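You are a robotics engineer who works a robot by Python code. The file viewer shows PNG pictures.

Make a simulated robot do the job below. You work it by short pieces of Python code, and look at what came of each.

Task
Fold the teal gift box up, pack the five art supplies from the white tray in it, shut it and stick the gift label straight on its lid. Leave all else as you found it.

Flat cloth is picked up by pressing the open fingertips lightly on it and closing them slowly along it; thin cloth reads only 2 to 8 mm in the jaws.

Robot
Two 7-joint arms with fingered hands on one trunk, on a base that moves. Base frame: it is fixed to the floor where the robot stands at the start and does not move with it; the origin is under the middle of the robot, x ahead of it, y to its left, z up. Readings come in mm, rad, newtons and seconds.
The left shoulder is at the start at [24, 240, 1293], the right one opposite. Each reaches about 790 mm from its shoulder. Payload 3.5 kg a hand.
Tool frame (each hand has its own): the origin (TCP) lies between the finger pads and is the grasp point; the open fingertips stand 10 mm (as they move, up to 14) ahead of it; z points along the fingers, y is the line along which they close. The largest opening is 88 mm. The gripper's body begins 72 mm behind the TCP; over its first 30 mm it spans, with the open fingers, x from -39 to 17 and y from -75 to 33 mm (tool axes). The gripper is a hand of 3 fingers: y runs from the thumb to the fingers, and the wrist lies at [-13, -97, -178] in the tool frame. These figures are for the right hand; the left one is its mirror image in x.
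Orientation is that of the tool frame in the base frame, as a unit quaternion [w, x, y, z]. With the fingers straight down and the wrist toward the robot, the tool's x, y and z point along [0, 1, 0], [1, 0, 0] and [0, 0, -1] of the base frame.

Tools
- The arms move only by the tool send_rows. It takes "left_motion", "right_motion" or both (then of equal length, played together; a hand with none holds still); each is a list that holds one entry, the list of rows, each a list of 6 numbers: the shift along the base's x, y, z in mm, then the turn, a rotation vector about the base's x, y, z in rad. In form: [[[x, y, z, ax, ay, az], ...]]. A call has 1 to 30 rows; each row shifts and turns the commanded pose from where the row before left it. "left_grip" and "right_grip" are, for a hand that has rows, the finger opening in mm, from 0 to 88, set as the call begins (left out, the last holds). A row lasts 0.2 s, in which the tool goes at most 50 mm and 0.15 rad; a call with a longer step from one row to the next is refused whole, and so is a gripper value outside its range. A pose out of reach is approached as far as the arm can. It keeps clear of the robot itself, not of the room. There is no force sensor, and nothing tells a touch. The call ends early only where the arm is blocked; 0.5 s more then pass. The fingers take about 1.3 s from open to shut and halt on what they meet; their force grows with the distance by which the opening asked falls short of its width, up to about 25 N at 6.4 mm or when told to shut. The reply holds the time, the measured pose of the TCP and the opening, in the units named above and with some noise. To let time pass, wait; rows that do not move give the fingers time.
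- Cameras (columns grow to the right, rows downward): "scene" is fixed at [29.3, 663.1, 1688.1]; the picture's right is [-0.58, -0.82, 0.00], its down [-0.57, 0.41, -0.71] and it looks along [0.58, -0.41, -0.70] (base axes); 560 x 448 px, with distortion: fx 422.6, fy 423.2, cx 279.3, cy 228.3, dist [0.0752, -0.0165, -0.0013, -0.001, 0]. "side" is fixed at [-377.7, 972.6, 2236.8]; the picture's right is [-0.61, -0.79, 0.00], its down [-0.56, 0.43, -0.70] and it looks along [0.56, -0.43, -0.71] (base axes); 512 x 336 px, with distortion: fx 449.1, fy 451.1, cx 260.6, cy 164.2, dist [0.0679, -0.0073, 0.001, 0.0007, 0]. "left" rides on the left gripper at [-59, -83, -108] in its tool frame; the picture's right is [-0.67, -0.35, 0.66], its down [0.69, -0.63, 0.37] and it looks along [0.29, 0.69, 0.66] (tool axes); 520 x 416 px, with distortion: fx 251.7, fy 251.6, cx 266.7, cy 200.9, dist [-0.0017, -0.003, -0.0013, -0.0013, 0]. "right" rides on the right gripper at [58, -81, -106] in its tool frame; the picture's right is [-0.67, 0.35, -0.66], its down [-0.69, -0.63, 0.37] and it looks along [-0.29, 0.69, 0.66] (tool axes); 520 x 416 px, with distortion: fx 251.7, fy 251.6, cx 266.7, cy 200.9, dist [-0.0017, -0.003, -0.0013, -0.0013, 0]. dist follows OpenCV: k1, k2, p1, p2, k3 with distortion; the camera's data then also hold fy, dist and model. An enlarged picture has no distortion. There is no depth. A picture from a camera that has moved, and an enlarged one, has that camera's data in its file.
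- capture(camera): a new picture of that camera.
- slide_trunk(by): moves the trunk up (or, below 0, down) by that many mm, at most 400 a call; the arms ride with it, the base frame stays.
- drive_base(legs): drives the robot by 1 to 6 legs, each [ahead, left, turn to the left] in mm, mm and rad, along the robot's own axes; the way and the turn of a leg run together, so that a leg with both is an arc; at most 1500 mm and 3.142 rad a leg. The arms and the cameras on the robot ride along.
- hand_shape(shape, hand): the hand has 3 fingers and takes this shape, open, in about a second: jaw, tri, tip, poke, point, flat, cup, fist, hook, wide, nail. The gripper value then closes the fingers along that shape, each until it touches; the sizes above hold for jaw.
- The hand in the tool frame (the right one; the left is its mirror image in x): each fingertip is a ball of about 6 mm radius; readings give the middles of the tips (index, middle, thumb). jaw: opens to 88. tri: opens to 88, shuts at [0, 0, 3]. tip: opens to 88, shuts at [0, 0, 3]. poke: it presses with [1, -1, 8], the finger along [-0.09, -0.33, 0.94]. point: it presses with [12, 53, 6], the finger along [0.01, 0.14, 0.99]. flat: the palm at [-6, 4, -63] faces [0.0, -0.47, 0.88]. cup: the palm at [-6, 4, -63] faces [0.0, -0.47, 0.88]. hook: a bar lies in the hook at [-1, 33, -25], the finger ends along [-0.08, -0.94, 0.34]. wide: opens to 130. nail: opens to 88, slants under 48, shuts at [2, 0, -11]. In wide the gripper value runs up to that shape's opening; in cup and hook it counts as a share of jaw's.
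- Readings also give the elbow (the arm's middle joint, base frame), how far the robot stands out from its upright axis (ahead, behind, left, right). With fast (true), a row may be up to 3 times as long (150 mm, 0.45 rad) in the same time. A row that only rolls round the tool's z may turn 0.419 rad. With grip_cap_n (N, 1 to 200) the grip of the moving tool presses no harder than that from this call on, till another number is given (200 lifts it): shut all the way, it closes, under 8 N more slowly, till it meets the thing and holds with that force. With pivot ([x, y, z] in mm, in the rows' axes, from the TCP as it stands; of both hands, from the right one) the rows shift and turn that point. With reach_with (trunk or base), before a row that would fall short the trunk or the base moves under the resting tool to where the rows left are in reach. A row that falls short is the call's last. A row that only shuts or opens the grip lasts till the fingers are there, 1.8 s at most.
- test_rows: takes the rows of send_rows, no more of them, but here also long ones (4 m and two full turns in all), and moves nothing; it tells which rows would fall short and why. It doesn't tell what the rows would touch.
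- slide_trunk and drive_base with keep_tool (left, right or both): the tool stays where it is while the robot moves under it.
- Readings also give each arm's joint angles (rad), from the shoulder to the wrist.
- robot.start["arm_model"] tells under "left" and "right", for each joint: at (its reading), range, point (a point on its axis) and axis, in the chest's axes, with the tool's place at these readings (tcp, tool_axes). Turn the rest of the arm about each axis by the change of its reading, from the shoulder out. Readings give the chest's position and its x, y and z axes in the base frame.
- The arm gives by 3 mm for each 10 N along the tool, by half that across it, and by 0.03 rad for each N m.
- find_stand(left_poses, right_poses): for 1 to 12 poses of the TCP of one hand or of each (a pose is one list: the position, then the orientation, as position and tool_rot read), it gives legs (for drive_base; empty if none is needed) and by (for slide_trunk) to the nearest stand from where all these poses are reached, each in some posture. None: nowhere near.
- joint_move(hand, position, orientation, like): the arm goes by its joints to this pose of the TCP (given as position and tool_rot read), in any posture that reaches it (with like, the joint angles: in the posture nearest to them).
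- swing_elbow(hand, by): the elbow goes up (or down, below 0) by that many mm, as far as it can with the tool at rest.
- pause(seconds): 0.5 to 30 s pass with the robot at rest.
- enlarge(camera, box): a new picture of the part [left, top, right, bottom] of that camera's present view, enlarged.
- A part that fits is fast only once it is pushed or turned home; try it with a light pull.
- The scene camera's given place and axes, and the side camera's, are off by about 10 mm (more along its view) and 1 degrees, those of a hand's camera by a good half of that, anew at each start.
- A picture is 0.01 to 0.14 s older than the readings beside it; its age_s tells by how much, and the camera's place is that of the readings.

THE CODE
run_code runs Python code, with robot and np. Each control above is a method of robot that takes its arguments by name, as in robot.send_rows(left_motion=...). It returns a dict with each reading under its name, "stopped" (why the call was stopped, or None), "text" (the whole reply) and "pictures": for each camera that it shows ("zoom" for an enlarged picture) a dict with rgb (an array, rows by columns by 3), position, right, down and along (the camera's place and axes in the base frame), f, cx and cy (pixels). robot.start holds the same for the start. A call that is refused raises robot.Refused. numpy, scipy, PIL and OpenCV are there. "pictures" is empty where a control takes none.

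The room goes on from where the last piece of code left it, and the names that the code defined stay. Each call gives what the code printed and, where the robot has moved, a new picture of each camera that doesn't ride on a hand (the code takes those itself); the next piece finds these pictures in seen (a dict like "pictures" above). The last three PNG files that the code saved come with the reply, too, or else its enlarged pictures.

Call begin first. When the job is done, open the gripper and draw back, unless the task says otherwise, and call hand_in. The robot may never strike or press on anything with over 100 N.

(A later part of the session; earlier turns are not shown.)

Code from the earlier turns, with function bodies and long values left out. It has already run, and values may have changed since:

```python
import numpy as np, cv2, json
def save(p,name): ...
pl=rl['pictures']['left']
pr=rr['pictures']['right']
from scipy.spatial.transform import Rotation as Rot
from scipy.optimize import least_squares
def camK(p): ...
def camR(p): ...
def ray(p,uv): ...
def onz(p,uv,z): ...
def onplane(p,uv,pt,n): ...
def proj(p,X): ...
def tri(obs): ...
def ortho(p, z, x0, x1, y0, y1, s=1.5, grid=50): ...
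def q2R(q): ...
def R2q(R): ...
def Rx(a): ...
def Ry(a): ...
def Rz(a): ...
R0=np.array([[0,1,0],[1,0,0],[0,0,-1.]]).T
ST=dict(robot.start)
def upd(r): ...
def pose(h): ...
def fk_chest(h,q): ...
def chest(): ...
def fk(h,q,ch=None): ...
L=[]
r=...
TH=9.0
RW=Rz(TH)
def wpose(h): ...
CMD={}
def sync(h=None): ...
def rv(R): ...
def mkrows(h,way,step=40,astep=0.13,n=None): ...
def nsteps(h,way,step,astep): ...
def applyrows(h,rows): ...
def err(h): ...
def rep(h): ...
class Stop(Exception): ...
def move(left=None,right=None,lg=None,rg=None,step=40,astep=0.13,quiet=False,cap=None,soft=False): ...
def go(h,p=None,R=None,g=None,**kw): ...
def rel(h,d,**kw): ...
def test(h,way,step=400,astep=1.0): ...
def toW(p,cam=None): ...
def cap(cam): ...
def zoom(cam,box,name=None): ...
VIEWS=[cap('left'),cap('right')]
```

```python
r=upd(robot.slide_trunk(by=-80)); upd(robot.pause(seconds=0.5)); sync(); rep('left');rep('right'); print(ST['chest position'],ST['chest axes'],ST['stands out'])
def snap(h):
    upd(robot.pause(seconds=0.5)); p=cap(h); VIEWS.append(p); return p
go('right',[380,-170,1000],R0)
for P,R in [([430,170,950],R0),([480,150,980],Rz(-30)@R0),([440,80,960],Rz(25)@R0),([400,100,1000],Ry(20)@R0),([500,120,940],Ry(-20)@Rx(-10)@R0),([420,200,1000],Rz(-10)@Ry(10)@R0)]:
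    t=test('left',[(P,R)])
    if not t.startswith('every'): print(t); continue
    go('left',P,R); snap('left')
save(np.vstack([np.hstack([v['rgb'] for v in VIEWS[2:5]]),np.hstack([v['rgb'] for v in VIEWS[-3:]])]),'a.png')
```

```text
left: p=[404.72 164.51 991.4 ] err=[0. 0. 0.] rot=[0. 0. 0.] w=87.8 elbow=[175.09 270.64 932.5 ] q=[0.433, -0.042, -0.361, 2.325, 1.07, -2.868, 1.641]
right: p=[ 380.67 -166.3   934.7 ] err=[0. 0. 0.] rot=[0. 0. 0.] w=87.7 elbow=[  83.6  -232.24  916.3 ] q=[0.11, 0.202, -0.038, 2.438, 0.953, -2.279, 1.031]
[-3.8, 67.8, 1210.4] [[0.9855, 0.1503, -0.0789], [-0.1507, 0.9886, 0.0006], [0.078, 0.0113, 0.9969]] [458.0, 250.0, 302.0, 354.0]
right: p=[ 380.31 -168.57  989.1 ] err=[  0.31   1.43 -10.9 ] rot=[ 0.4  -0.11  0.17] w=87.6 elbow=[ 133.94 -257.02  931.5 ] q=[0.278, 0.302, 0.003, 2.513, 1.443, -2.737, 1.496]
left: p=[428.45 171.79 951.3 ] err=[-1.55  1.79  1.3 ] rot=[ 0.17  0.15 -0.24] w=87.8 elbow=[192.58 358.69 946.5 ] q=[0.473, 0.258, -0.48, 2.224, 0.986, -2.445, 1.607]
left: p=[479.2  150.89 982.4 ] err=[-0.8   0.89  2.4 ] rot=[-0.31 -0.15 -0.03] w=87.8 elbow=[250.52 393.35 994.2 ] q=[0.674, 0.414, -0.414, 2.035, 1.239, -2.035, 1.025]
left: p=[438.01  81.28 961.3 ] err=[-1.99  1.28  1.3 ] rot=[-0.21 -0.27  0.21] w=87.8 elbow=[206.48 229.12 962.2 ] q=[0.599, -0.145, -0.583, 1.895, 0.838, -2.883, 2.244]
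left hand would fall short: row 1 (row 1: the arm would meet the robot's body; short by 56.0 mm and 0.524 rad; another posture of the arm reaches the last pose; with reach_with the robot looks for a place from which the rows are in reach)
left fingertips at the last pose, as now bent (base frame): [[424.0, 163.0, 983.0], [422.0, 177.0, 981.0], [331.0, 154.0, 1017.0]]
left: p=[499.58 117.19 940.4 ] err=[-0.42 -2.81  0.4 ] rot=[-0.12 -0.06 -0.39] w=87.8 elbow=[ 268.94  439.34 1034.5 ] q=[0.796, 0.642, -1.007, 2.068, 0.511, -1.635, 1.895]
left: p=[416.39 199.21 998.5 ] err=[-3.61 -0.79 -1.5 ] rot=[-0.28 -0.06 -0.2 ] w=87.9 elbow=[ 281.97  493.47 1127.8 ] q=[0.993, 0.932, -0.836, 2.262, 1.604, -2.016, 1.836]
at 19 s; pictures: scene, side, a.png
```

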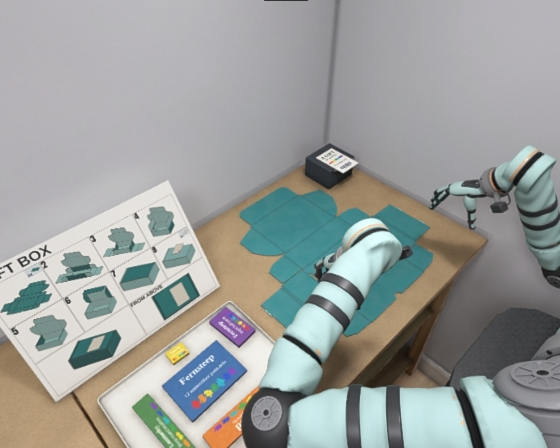

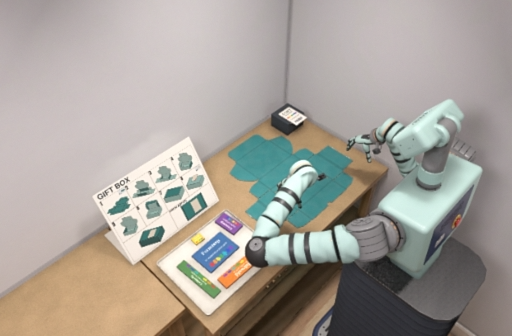

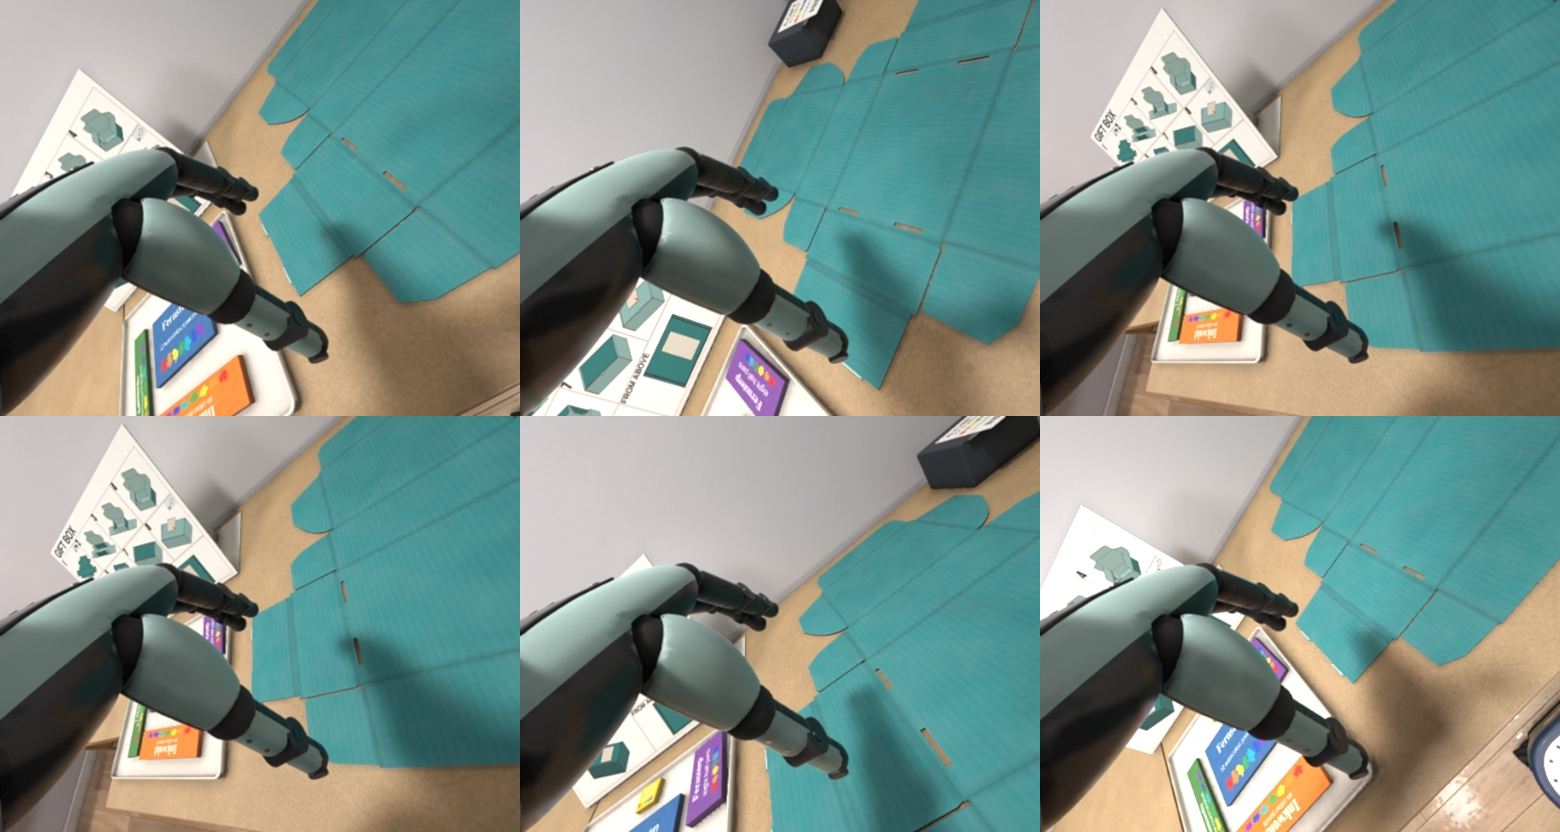

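```python
rows=mkrows('left',[([470,300,1000],Rz(-20)@R0)])
t=robot.test_rows(left_motion=[rows]); print(t)
go('left',[470,300,1000],Rz(-20)@R0)
r=upd(robot.drive_base(legs=[[0,50,0]])); upd(robot.pause(seconds=0.5)); sync(); rep('left');rep('right'); print(ST['robot x, y, heading'],ST['stands out'])
print(ST['text'])
```

```text
{'stopped': None, 'text': 'every row is in reach\nleft fingertips at the last pose, as now bent (base frame): [[463.0, 355.0, 999.0], [466.0, 369.0, 998.0], [367.0, 379.0, 1000.0]]', 'every row is in reach': '', 'left fingertips at the last pose, as now bent (base frame)': [[463.0, 355.0, 999.0], [466.0, 369.0, 998.0], [367.0, 379.0, 1000.0]], 'pictures': {}}
left: p=[470.4  296.67 999.7 ] err=[ 0.4  -3.33 -0.3 ] rot=[-0.1  -0.06 -0.03] w=87.9 elbow=[ 196.22  553.62 1114.8 ] q=[0.635, 1.131, -0.478, 2.168, 1.41, -1.534, 1.072]
left: p=[469.47 346.42 999.7 ] err=[0. 0. 0.] rot=[0. 0. 0.] w=87.9 elbow=[ 200.07  604.14 1114.5 ] q=[0.635, 1.131, -0.478, 2.168, 1.41, -1.534, 1.072]
right: p=[ 379.41 -118.01  989.4 ] err=[0. 0. 0.] rot=[0. 0. 0.] w=87.6 elbow=[ 131.5  -206.61  928.5 ] q=[0.274, 0.3, 0.0, 2.513, 1.435, -2.735, 1.491]
[-6.5, 119.2, 0.153] [523.0, 249.0, 565.0, 382.0]
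t: 23.0
left_position: [409.5, 415.6, 999.7]
left_tool_rot: [0.001, 0.772, 0.635, 0.0]
left_gripper_width: 87.9
left_shape: jaw
left_fingertips: [[-5.3, 48.9, 1.8], [8.5, 49.5, 2.3], [-0.4, -49.9, 1.0]]
left_joint angles: [0.635, 1.131, -0.478, 2.168, 1.41, -1.534, 1.072]
left_elbow: [103.1, 628.0, 1114.5]
right_position: [393.2, -57.2, 989.4]
right_tool_rot: [0.0, 0.649, 0.761, 0.002]
right_gripper_width: 87.6
right_shape: jaw
right_fingertips: [[5.5, 48.9, 1.9], [-9.5, 49.4, 3.2], [-0.4, -50.3, 0.4]]
right_joint angles: [0.274, 0.3, 0.0, 2.513, 1.435, -2.735, 1.491]
right_elbow: [162.2, -183.5, 928.5]
trunk travel left (down, up): [-286.0, 169.0]
robot x, y, heading: [-6.5, 119.2, 0.153]
stands out: [523.0, 249.0, 565.0, 382.0]
chest position: [-11.0, 118.2, 1210.3]
chest axes: [[0.9858, 0.1484, -0.0788], [-0.1489, 0.9888, -0.0008], [0.0778, 0.0125, 0.9969]]
at 23 s; pictures: scene, side
```

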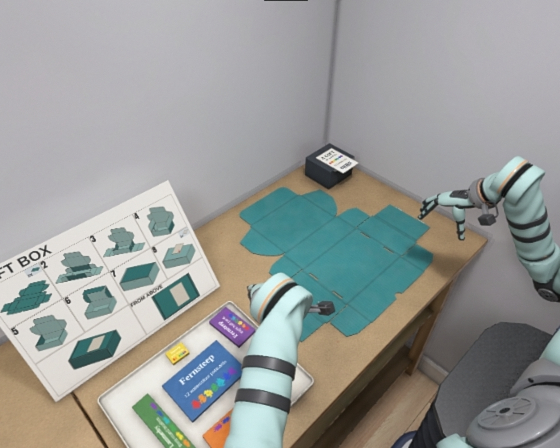

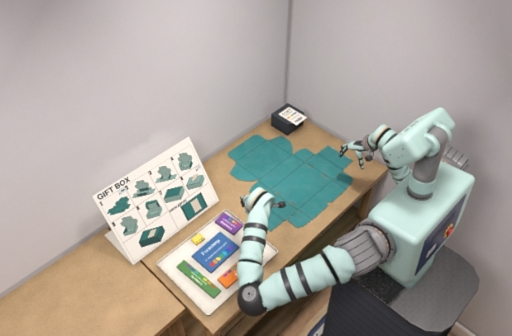

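```python
def elb(h): return RW.T@np.array(ST[h+'_elbow'])
def gor(p=None,R=None,g=None,lim=-280,seg=60,aseg=0.2,**kw):
    h='right'; p0,Ra=CMD[h]; p=p0 if p is None else np.array(p,float); R=Ra if R is None else R
    w=rv(R@Ra.T); k=max(1,int(np.ceil(max(np.linalg.norm(p-p0)/seg,np.linalg.norm(w)/aseg))))
    for i in range(1,k+1):
        go(h,p0+(p-p0)*i/k,Rot.from_rotvec(w*i/k).as_matrix()@Ra,g=g if i==1 else None,quiet=True,**kw)
        if elb(h)[1]<lim:
            print('elbow out',elb(h)); r=upd(robot.swing_elbow(hand='right',by=-60)); print('->',elb(h))
            if elb(h)[1]<lim: rep(h); raise Stop('elbow')
    rep(h)
snap('right')
n0=len(VIEWS)-1
for P,R in [([450,-120,960],R0),([500,-120,960],Rz(25)@R0),([480,-60,970],Rz(-20)@R0),([540,-130,930],Ry(-20)@Rx(10)@R0),([520,-20,980],Rz(10)@R0)]:
    t=test('right',[(P,R)])
    if not t.startswith('every'): print(t); continue
    gor(P,R); snap('right')
save(np.vstack([np.hstack([v['rgb'] for v in VIEWS[n0:n0+3]]),np.hstack([v['rgb'] for v in VIEWS[-3:]])]),'a.png')
```

```text
right: p=[ 453.23 -121.8   959.3 ] err=[ 3.23 -1.8  -0.7 ] rot=[ 0.15 -0.17  0.08] w=87.6 elbow=[ 158.27 -221.69  945.5 ] q=[0.354, 0.365, -0.051, 2.224, 1.091, -2.26, 1.15]
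right: p=[ 501.75 -120.98  957.2 ] err=[ 1.75 -0.98 -2.8 ] rot=[-0.05  0.32  0.05] w=87.6 elbow=[ 195.12 -243.42  972.5 ] q=[0.476, 0.469, -0.014, 1.955, 1.307, -1.993, 0.62]
right: p=[479.85 -63.04 967.9 ] err=[-0.15 -3.04 -2.1 ] rot=[-0.16  0.04  0.13] w=87.6 elbow=[ 203.86 -146.7   950.3 ] q=[0.517, 0.15, -0.216, 2.089, 0.855, -2.543, 1.613]
elbow out [ 142.49 -299.58  982.7 ]
-> [ 135.04 -197.66  929.4 ]
right: p=[ 541.57 -132.96  927.9 ] err=[ 1.57 -2.96 -2.1 ] rot=[-0.01  0.04 -0.02] w=87.6 elbow=[ 135.04 -197.66  929.4 ] q=[0.271, 0.258, 0.072, 1.955, 0.717, -1.337, 0.522]
right: p=[521.02 -22.99 976.6 ] err=[ 1.02 -2.99 -3.4 ] rot=[-0.41  0.08  0.06] w=87.6 elbow=[ 233.37 -158.56  969.7 ] q=[0.623, 0.197, -0.178, 1.932, 0.974, -2.192, 1.031]
at 41 s; pictures: scene, side, a.png
```

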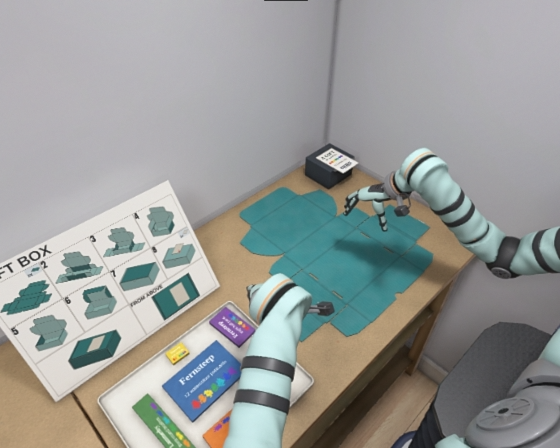

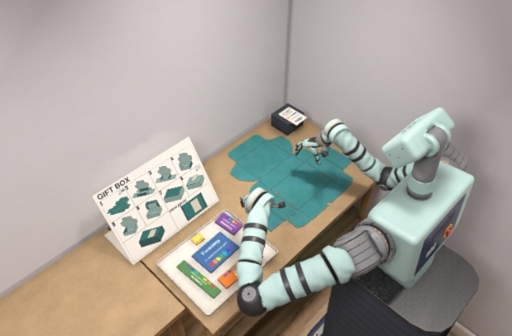

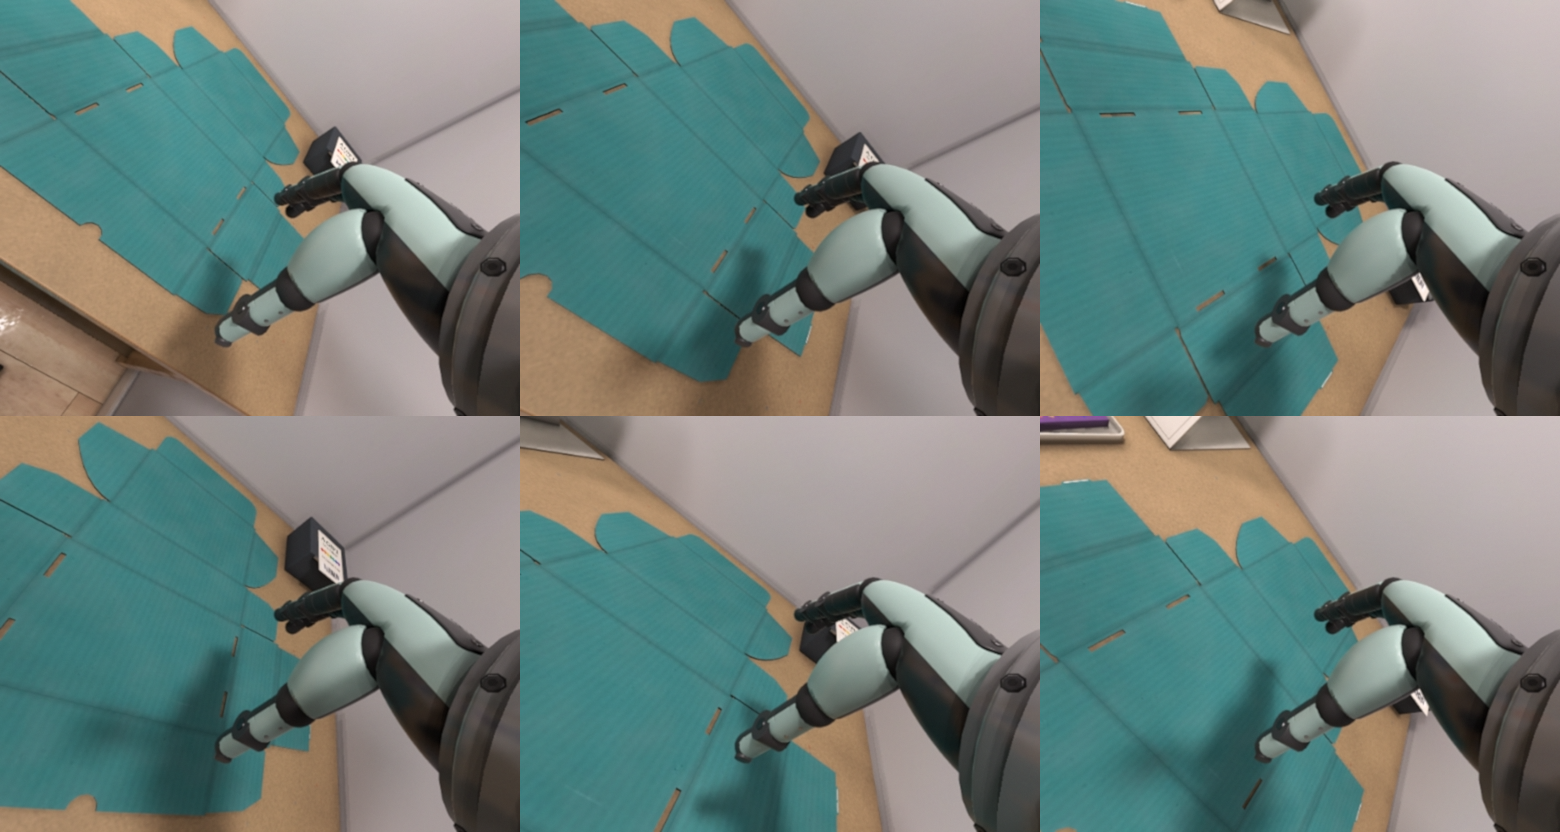

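```python
def mosaic(cam,box,nx,ny):
    out=[];w=(box[2]-box[0])/nx;h=(box[3]-box[1])/ny
    for i in range(nx):
        for j in range(ny):
            out.append(zoom(cam,[box[0]+i*w-2,box[1]+j*h-2,box[0]+(i+1)*w+2,box[1]+(j+1)*h+2]))
    return out
def ortho_multi(ps,z,x0,x1,y0,y1,s,grid=50):
    acc=None
    for p in ps:
        im=ortho(p,z,x0,x1,y0,y1,s,0)
        q=dict(p);q['rgb']=np.full_like(p['rgb'],255); m=ortho(q,z,x0,x1,y0,y1,s,0)[...,0]==255
        if acc is None: acc=im.copy()
        acc[m]=im[m]
    if grid: drawgrid(acc,x0,x1,y0,y1,s,grid)
    return acc
def drawgrid(im,x0,x1,y0,y1,s,grid):
    for x in range(int(np.ceil(x0/grid))*grid,int(x1),grid):
        r=int(round((x1-x)*s)); cv2.putText(im,str(x),(2,r-2),0,0.4,(255,0,0),1)
        for y in range(int(np.ceil(y0/grid))*grid,int(y1),grid):
            c=int(round((y1-y)*s)); cv2.drawMarker(im,(c,r),(255,0,0),cv2.MARKER_CROSS,7,1)
    for y in range(int(np.ceil(y0/grid))*grid,int(y1),grid):
        c=int(round((y1-y)*s)); cv2.putText(im,str(y),(c-10,12),0,0.4,(255,0,0),1)
gor([450,-180,1000],R0)
MS=mosaic('scene',[230,175,450,350],2,2)
save(ortho_multi(MS,790,320,960,-400,300,1.6),'a.png')
```

```text
right: p=[ 451.24 -182.94  996.6 ] err=[ 1.24 -2.94 -3.4 ] rot=[-0.07  0.09 -0.08] w=87.6 elbow=[ 175.34 -228.34  953.1 ] q=[0.4, 0.361, 0.202, 2.227, 1.333, -2.471, 1.108]
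at 43 s; pictures: scene, side, a.png
```

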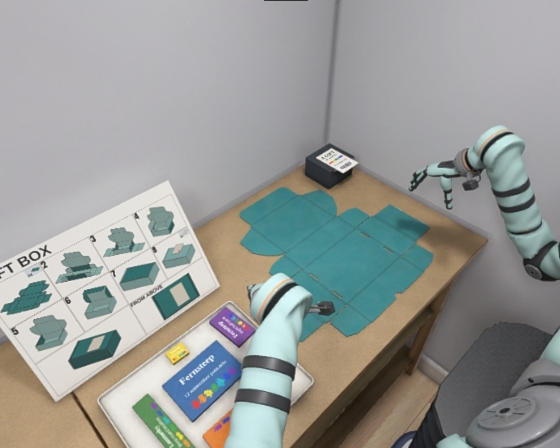

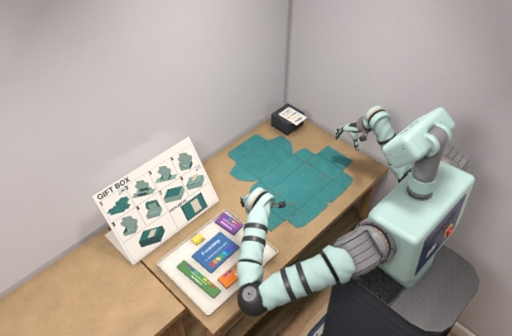

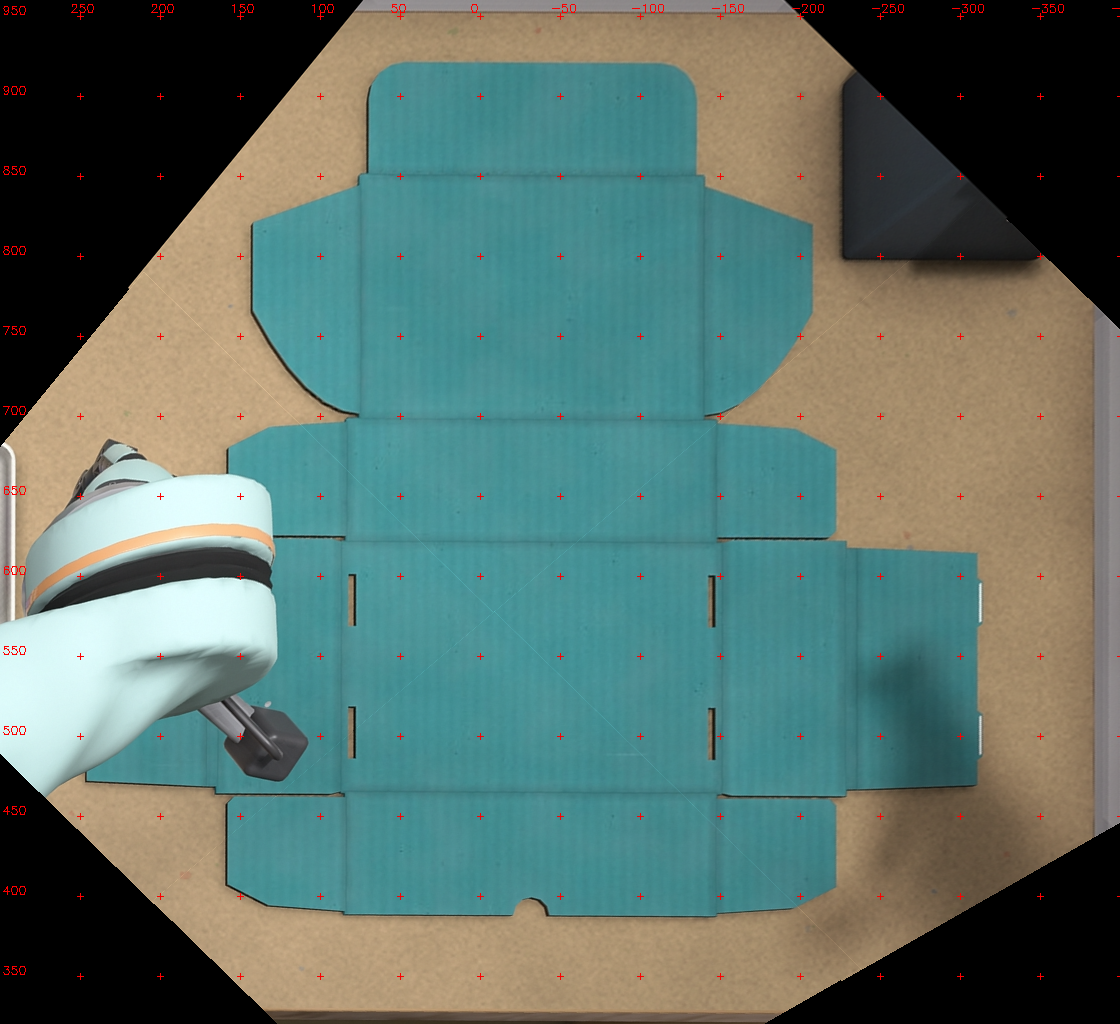

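```python
px=[(352,600),(352,732),(712,601),(712,734),(530,905),(976,553),(976,785),(846,796),(836,885),(227,885),(268,906),(216,794),(86,781),(252,224),(812,224),(359,178),(704,178),(355,416),(712,417),(836,449),(227,449),(720,798),(343,795),(720,539),(343,538),(836,540),(717,915),(344,913)]
LM=np.array([[960-r/1.6,300-c/1.6,790] for c,r in px])
def feat(im):
    f=im.astype(np.float32); return cv2.GaussianBlur(f,(0,0),1.5)
S=2.0;HW=22
pS=toW(robot.start['pictures']['scene'],'scene'); pD=toW(robot.start['pictures']['side'],'side')
REF=ortho_multi(MS,790,320,960,-400,300,S,0)
def match(p,X,sr=22):
    r=int(round((960-X[0])*S));c=int(round((300-X[1])*S));k=int(HW*S)
    Xc=np.array([960-r/S,300-c/S,790])
    T=feat(REF)[r-k:r+k,c-k:c+k] if False else FREF[r-k:r+k,c-k:c+k]
    uv=proj(p,Xc); Hh,Ww=p['rgb'].shape[:2]
    if not(20<uv[0]<Ww-20 and 20<uv[1]<Hh-20): return None
    im=feat(ortho(p,790,Xc[0]-HW-sr,Xc[0]+HW+sr,Xc[1]-HW-sr,Xc[1]+HW+sr,S,0))
    res=cv2.matchTemplate(im,T,cv2.TM_CCOEFF_NORMED)
    _,mx,_,(j,i)=cv2.minMaxLoc(res)
    if mx<0.75 or i in(0,res.shape[0]-1) or j in (0,res.shape[1]-1): return None
    sub=lambda a,b,c:(a-c)/(2*(a-2*b+c))
    di=i+sub(*res[i-1:i+2,j])-sr*S; dj=j+sub(*res[i,j-1:j+2])-sr*S
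    return proj(p,Xc-np.array([di,dj,0])/S+(X-Xc)),mx
FREF=feat(REF)
pl0=toW(pl,'left');pl0['tool']=(RW.T@np.array(robot.start['left_position']),RW.T@q2R(robot.start['left_tool_rot']))
pr0=toW(pr,'right');pr0['tool']=(RW.T@np.array(robot.start['right_position']),RW.T@q2R(robot.start['right_tool_rot']))
ALLV=VIEWS+[pl0,pr0]
OBS=[]
for vi,p in enumerate(ALLV):
    for li,X in enumerate(LM):
        if li in(20,): continue
        m=match(p,X)
        if m: OBS.append((vi,li,m[0]))
print(len(OBS),[sum(o[0]==v for o in OBS) for v in range(len(ALLV))])
pSc=cap('scene');pDc=cap('side')
ALLV=ALLV+[pSc,pDc]
for li,X in enumerate(LM):
    OBS.append((len(ALLV)-2,li,proj(pSc,X)))
    m=match(pDc,X,30)
    if m: OBS.append((len(ALLV)-1,li,m[0]))
CAL={k:np.zeros(6) for k in('left','right','scene','side')}
def corr(p,c=None):
    c=CAL[p['cam']] if c is None else c
    M=camR(p); q=dict(p)   # correction in camera axes
    q['position']=np.array(p['position'])+c[:3]@M
    M2=Rot.from_rotvec(c[3:]).as_matrix()@M
    q['right'],q['down'],q['along']=M2
    return q
names=['left','right','scene','side']
def resid(x):
    cs={k:x[6*i:6*i+6] for i,k in enumerate(names)}
    L=x[24:].reshape(-1,3); out=[]
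    for vi,p in enumerate(ALLV):
        o=[(li,uv) for v,li,uv in OBS if v==vi]
        if not o: continue
        out.append(((proj(corr(p,cs[p['cam']]),L[[a for a,b in o]])-np.array([b for a,b in o]))*(1 if p['cam']!='scene' else 3)).ravel()/0.5)
    for k in names:
        s=1 if k in('scene','side') else .6
        out.append(cs[k]/np.array([10,10,15,.0175,.0175,.0175])/s)
    out.append((L[:,2]-L[:,2].mean())/3); out.append((L-LM).ravel()/100)
    return np.concatenate(out)
sol=least_squares(resid,np.r_[np.zeros(24),LM.ravel()],loss='soft_l1',x_scale='jac')
for i,k in enumerate(names): CAL[k]=sol.x[6*i:6*i+6]; print(k,CAL[k][:3],np.degrees(CAL[k][3:]))
L3=sol.x[24:].reshape(-1,3); print(np.c_[L3,[sum(o[1]==l for o in OBS) for l in range(len(LM))]])
rs=resid(sol.x)[:2*len(OBS)]*0.5; print('median',np.median(abs(rs)),np.percentile(abs(rs),90))
```

```text
165 [13, 15, 10, 16, 6, 7, 10, 13, 12, 8, 11, 8, 7, 17, 12]
left [ 4.18 -1.96  4.27] [ 0.25  0.48 -0.47]
right [  0.89  -4.02 -16.83] [ 0.15  0.14 -0.23]
scene [17.18  0.32 13.58] [-0.08  0.59 -0.17]
side [ 2.35  2.93 -6.59] [0.44 0.25 0.41]
[[ 577.76   83.04  803.7     4.  ]
 [ 497.34   82.7   803.18    4.  ]
 [ 577.91 -136.13  801.94    5.  ]
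 [ 497.29 -136.27  801.66    6.  ]
 [ 393.49  -27.23  799.83    6.  ]
 [ 608.27 -296.81  801.41    8.  ]
 [ 466.8  -296.57  801.64    5.  ]
 [ 459.34 -217.34  801.68    5.  ]
 [ 404.9  -211.74  801.77    6.  ]
 [ 403.53  157.31  801.3     7.  ]
 [ 391.37  132.55  800.88    6.  ]
 [ 459.23  165.24  802.5     6.  ]
 [ 469.05  241.11  796.2     2.  ]
 [ 808.97  142.98  802.54   10.  ]
 [ 809.7  -198.22  801.64   11.  ]
 [ 837.82   77.51  801.59   14.  ]
 [ 836.81 -130.91  802.29   12.  ]
 [ 691.02   80.66  802.2    15.  ]
 [ 690.86 -136.76  801.74   13.  ]
 [ 670.95 -211.04  802.42    6.  ]
 [ 670.83  158.2   801.91    1.  ]
 [ 457.72 -140.64  802.63    5.  ]
 [ 458.63   88.16  803.27    7.  ]
 [ 615.65 -140.58  802.72    9.  ]
 [ 615.79   88.33  803.09   14.  ]
 [ 615.84 -211.48  801.74    9.  ]
 [ 386.6  -139.38  801.76    6.  ]
 [ 387.23   87.16  802.04    6.  ]]
median 0.20283146291056653 0.7861899346182781
at 43 s; pictures: none, as the robot has not moved
```

```python
sync()
gor([520,-60,880],R0,g=0)
upd(robot.pause(seconds=0.5)); sync(); snap('right')
go('right',[520,-60,830]); print(ST['right_fingertips'])
def probe(h,d=(0,0,-1),step=2,maxn=25,thr=0.9,verbose=True):
    d=np.array(d,float); d/=np.linalg.norm(d)
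    e0=None;log=[]
    for i in range(maxn):
        rel(h,d*step,quiet=True)
        e=-err(h)[0]@d
        log.append((round(float(wpose(h)[0]@np.abs(d)),1),round(float(e),2)))
        if e0 is None: e0=e
        if e-e0>thr: break
        e0=0.7*e0+0.3*e
    if verbose: print(log)
    return wpose(h)[0]
probe('right',maxn=20); rep('right'); print(ST['right_fingertips'])
save(cap('right'),'a.png'); save(cap('left'),'b.png')
```

```text
right: p=[518.57 -58.24 881.8 ] err=[-1.43  1.76  1.8 ] rot=[-0.15  0.17 -0.24] w=0.0 elbow=[ 178.89 -177.17  944.  ] q=[0.428, 0.23, -0.225, 1.847, 0.658, -1.822, 0.953]
right: p=[519.4  -61.31 829.7 ] err=[-0.6  -1.31 -0.3 ] rot=[0. 0. 0.] w=0.0 elbow=[ 165.97 -183.93  934.7 ] q=[0.379, 0.26, -0.29, 1.733, 0.552, -1.59, 0.902]
[[5.0, -2.8, 0.9], [-8.8, 1.9, 2.3], [-2.0, 1.5, -0.2]]
[(827.5, -0.5), (825.1, -0.9), (824.5, 0.5)]
right: p=[520.7 -60.8 824.5] err=[ 0.7 -0.8  0.5] rot=[-0.01 -0.16  0.  ] w=0.0 elbow=[ 166.74 -181.62  937.7 ] q=[0.379, 0.262, -0.295, 1.714, 0.543, -1.562, 0.897]
[[5.0, -2.8, 0.9], [-8.8, 1.9, 2.3], [-2.0, 1.5, -0.2]]
at 51 s; pictures: scene, side, a.png, b.png
```

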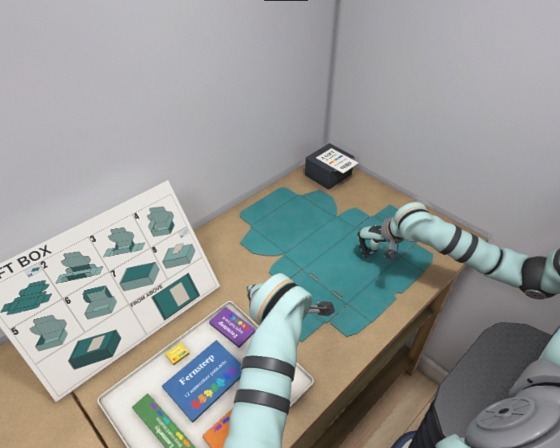

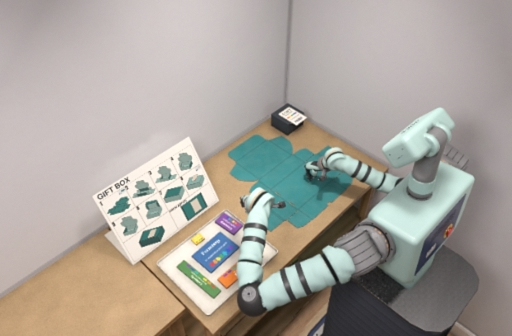

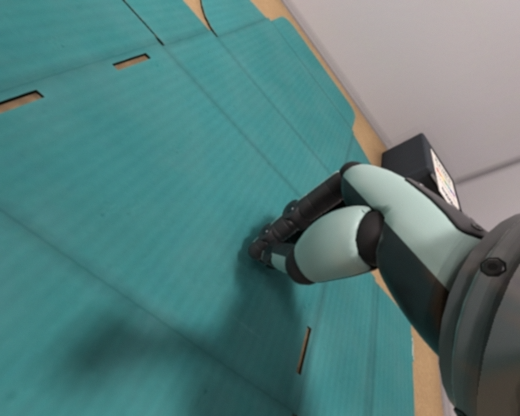

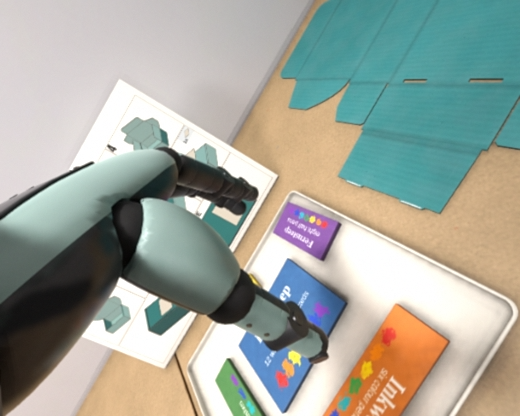

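```python
def probe(h,d=(0,0,-1),step=2,maxn=25,thr=2.2,verbose=True):
    d=np.array(d,float); d/=np.linalg.norm(d)
    log=[]
    for i in range(maxn):
        rel(h,d*step,quiet=True)
        e=-err(h)[0]@d
        log.append((round(float(wpose(h)[0]@np.abs(d)),1),round(float(e),2)))
        if e>thr: break
    if verbose: print(log)
    return wpose(h)[0]
probe('right',maxn=16); rep('right'); print(ST['right_fingertips'],ST['chest position'],ST['chest axes'])
save(cap('right'),'a.png')
```

```text
[(820.7, -1.3), (821.6, 1.6), (818.1, 0.1), (816.6, 0.6), (814.1, 0.1), (812.0, 0.0), (810.8, 0.8), (810.6, 2.6)]
right: p=[520.37 -59.03 810.6 ] err=[0.37 0.97 2.6 ] rot=[-0.1  -0.24  0.  ] w=0.0 elbow=[ 163.48 -186.87  937.  ] q=[0.374, 0.264, -0.311, 1.677, 0.513, -1.506, 0.887]
[[5.0, -2.8, 0.9], [-8.8, -0.1, 2.0], [-2.0, 1.5, -0.2]] [-12.6, 118.2, 1209.1] [[0.9859, 0.1484, -0.0778], [-0.1489, 0.9888, -0.001], [0.0768, 0.0126, 0.997]]
at 55 s; pictures: scene, side, a.png
```

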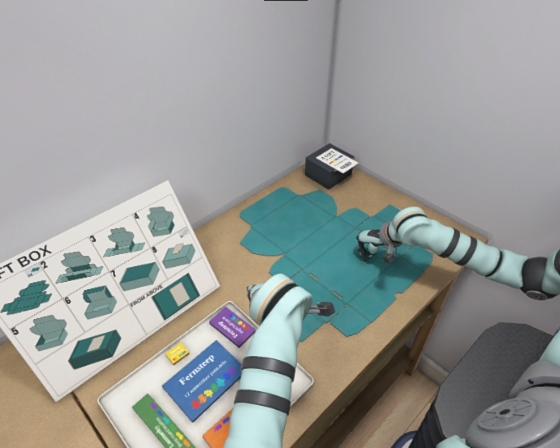

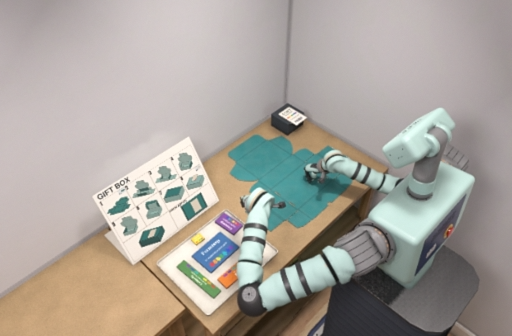

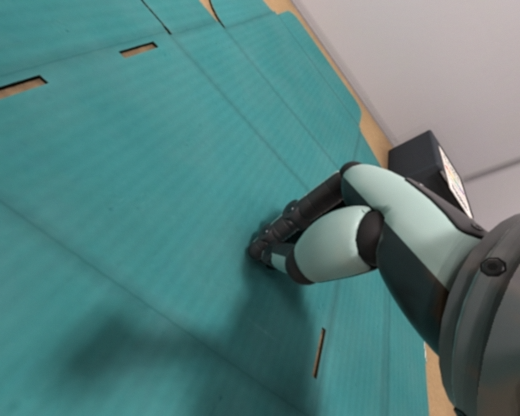

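```python
rel('right',[0,0,60])
_cap=cap;_zoom=zoom
def cap(cam,name=None,k=1):
    p=corr(toW(robot.capture(camera=cam)['pictures'][cam],cam))
    if name: save(cv2.resize(p['rgb'],None,fx=k,fy=k,interpolation=cv2.INTER_CUBIC),name)
    return p
def zoom(cam,box,name=None):
    p=corr(toW(robot.enlarge(camera=cam,box=[float(b) for b in box])['pictures']['zoom'],cam))
    if name: save(p,name)
    return p
MSc=[corr(p) for p in MS]
save(ortho_multi(MSc,802.5,320,960,-400,300,1.6),'a.png')
r=upd(robot.hand_shape(shape='nail',hand='right')); print(ST['right_fingertips'],ST['right_gripper_width'])
ims=[]
for g in (88,48,25,0):
    go('right',g=g,quiet=True); print(g,ST['right_fingertips'],ST['right_gripper_width'])
    ims.append(zoom('right',[190,150,420,370])['rgb'])
save(np.vstack([np.hstack(ims[:2]),np.hstack(ims[2:])]),'b.png')
```

```text
right: p=[520.69 -60.2  869.5 ] err=[ 0.69 -0.2   1.5 ] rot=[-0.01 -0.16  0.  ] w=0.0 elbow=[ 177.81 -180.74  940.8 ] q=[0.421, 0.243, -0.243, 1.813, 0.632, -1.756, 0.939]
[[-0.1, 46.7, 1.8], [-7.8, -4.3, -35.7], [-0.4, -47.0, 2.2]] 77.6
88 [[-0.1, 49.3, 2.1], [-6.7, -2.3, -39.5], [-0.8, -50.0, 1.1]] 87.6
48 [[0.0, 30.1, -9.6], [-7.1, -3.3, -38.6], [-0.6, -29.3, -11.0]] 47.2
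25 [[1.3, 17.2, -11.1], [-7.3, -3.7, -40.8], [0.9, -17.6, -11.5]] 24.3
0 [[3.5, 4.2, -10.1], [-7.3, -3.7, -40.8], [2.6, -5.4, -11.4]] 0.0
at 63 s; pictures: scene, side, a.png, b.png
```

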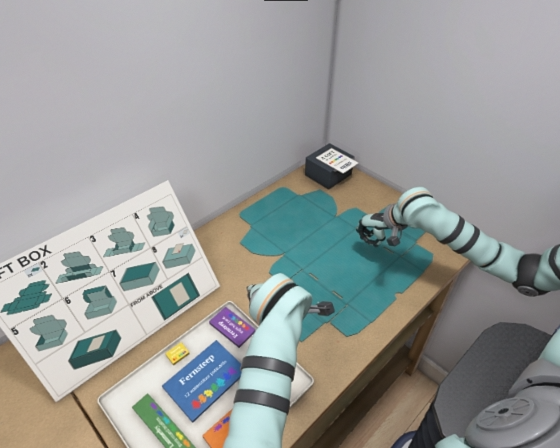

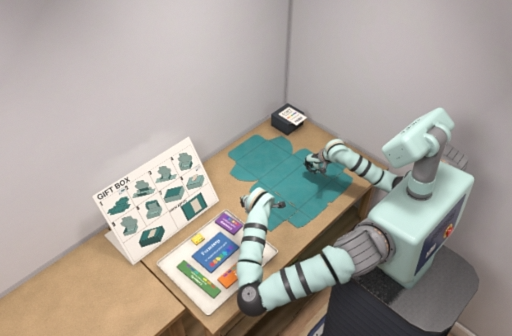

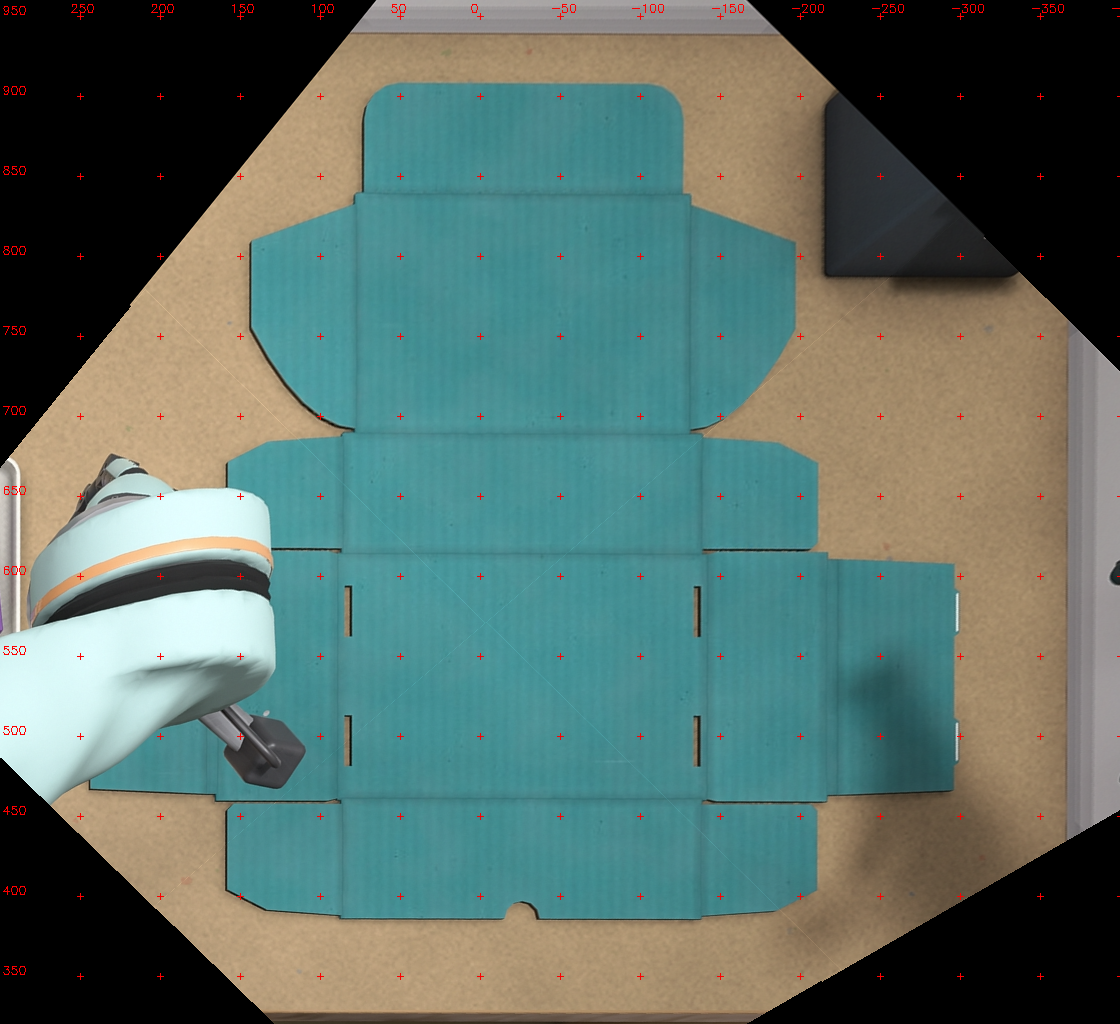

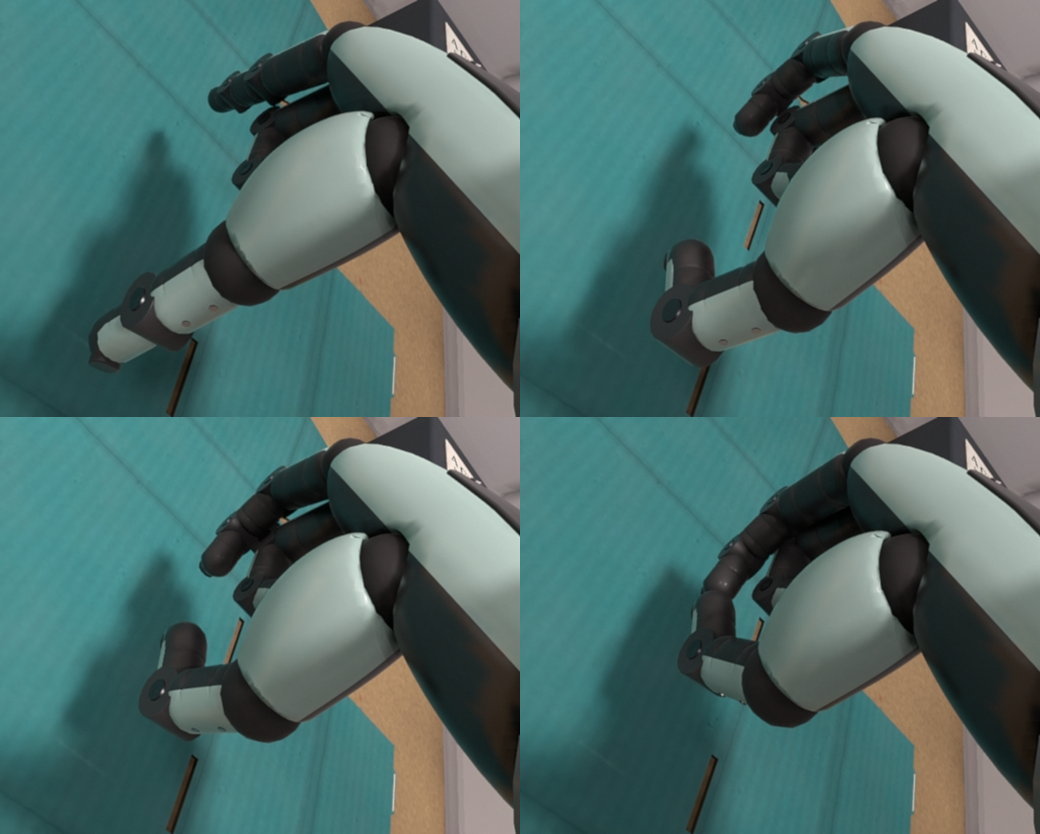

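```python
def tool2cam(h):
    p=cap(h); t,R=p['tool']; return R.T@(p['position']-t), camR(p)@R
T2C={h:tool2cam(h) for h in('left','right')}
print(T2C)
def aim(h,campos,target,px=None,Rpref=None):
    # tool pose that puts the camera at campos with target at pixel px; roll nearest to Rpref
    px=px or ((370,150) if h=='left' else (150,130))
    c,M=T2C[h]; d=np.array([(px[0]-266.7)/251.7,(px[1]-200.9)/251.7,1]); d/=np.linalg.norm(d); dt=d@M
    Rp=R0 if Rpref is None else Rpref
    w=np.array(target,float)-campos; w/=np.linalg.norm(w); a=Rp@dt
    ax=np.cross(a,w); ang=np.arctan2(np.linalg.norm(ax),a@w)
    R=Rot.from_rotvec(ax/np.linalg.norm(ax)*ang).as_matrix()@Rp
    return np.array(campos,float)-R@c,R
gor([520,-60,920])
P,R=aim('left',np.array([500,290,960.]),[500,-60,950],px=(400,110),Rpref=Rz(-45)@R0); print(P,R); print(test('left',[(P,R)]))
```

```text
{'left': (array([ -61.57,  -80.06, -104.81]), array([[-0.66, -0.35,  0.66],
       [ 0.69, -0.63,  0.36],
       [ 0.29,  0.7 ,  0.66]])), 'right': (array([  67.14,  -90.59, -118.38]), array([[-0.67,  0.35, -0.65],
       [-0.68, -0.63,  0.37],
       [-0.28,  0.69,  0.66]]))}
right: p=[518.69 -60.69 919.8 ] err=[-1.31 -0.69 -0.2 ] rot=[ 0.07 -0.09 -0.  ] w=0.0 elbow=[ 193.49 -164.9   944.9 ] q=[0.48, 0.197, -0.161, 1.906, 0.74, -1.99, 0.984]
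[580.31 180.13 908.37] [[ 0.86  0.5  -0.12]
 [ 0.27 -0.64 -0.72]
 [-0.44  0.59 -0.68]]
every row is in reach
left fingertips at the last pose, as now bent (base frame): [[571.0, 240.0, 938.0], [582.0, 244.0, 932.0], [516.0, 297.0, 879.0]]
at 63 s; pictures: scene, side
```

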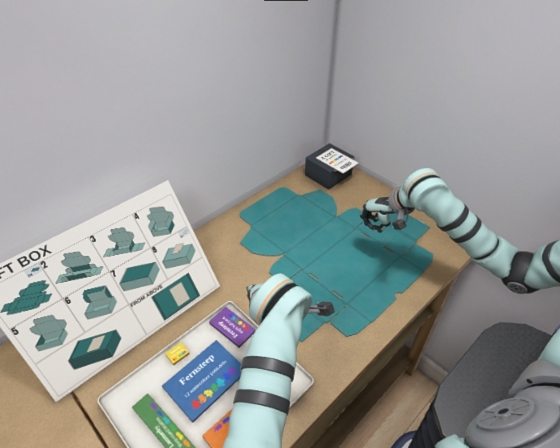

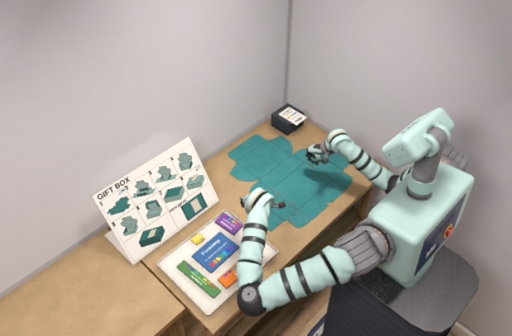

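```python
go('left',P,R)
def handview(pcam,h,half=(130,110),ctr=(0,-20,-50),s=3.0):
    t,R=wpose(h); c=t+R@np.array(ctr,float); uv=proj(pcam,c)
    d=np.linalg.norm(c-pcam['position']); k=251.7/d*1.45
    z=zoom(pcam['cam'],[max(0,uv[0]-half[0]*k),max(0,uv[1]-half[1]*k),min(520,uv[0]+half[0]*k),min(416,uv[1]+half[1]*k)])
    # rectify to the tool's y-z plane: right=+y(tool)... 
    ys=np.arange(ctr[1]-half[0],ctr[1]+half[0],1/s); zs=np.arange(ctr[2]-half[1],ctr[2]+half[1],1/s)
    Y,Z=np.meshgrid(ys,zs); X=np.c_[np.zeros(Y.size),Y.ravel(),Z.ravel()]@R.T+t
    uv=proj(z,X).astype(np.float32); im=cv2.remap(z['rgb'],uv[:,0].reshape(Y.shape),uv[:,1].reshape(Y.shape),cv2.INTER_CUBIC)
    g=20 if half[0]>70 else 10
    for y in range(-200,200,g):
        for zz in range(-200,200,g):
            cv2.drawMarker(im,(int((y-ys[0])*s),int((zz-zs[0])*s)),(255,0,0) if (y and zz) else (255,255,0),cv2.MARKER_CROSS,4,1)
    for f in ST[h+'_fingertips']: cv2.circle(im,(int((f[1]-ys[0])*s),int((f[2]-zs[0])*s)),int(6*s),(0,255,0),1)
    return im
pc=cap('left','a.png')
ims=[]
for g in (88,48,25,0):
    go('right',g=g,quiet=True); ims.append(handview(pc,'right',(65,45),(0,0,-25),5))
save(np.vstack([np.hstack(ims[:2]),np.hstack(ims[2:])]),'b.png')
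save(handview(pc,'right',(150,140),(0,-40,-100),3),'c.png')
```

```text
left: p=[579.63 180.85 908.5 ] err=[-0.68  0.72  0.13] rot=[-0.15 -0.25  0.02] w=87.9 elbow=[ 280.35  418.7  1013.3 ] q=[0.792, 0.356, -0.295, 0.876, 2.3, -1.354, -0.721]
at 76 s; pictures: scene, side, a.png, b.png, c.png
```

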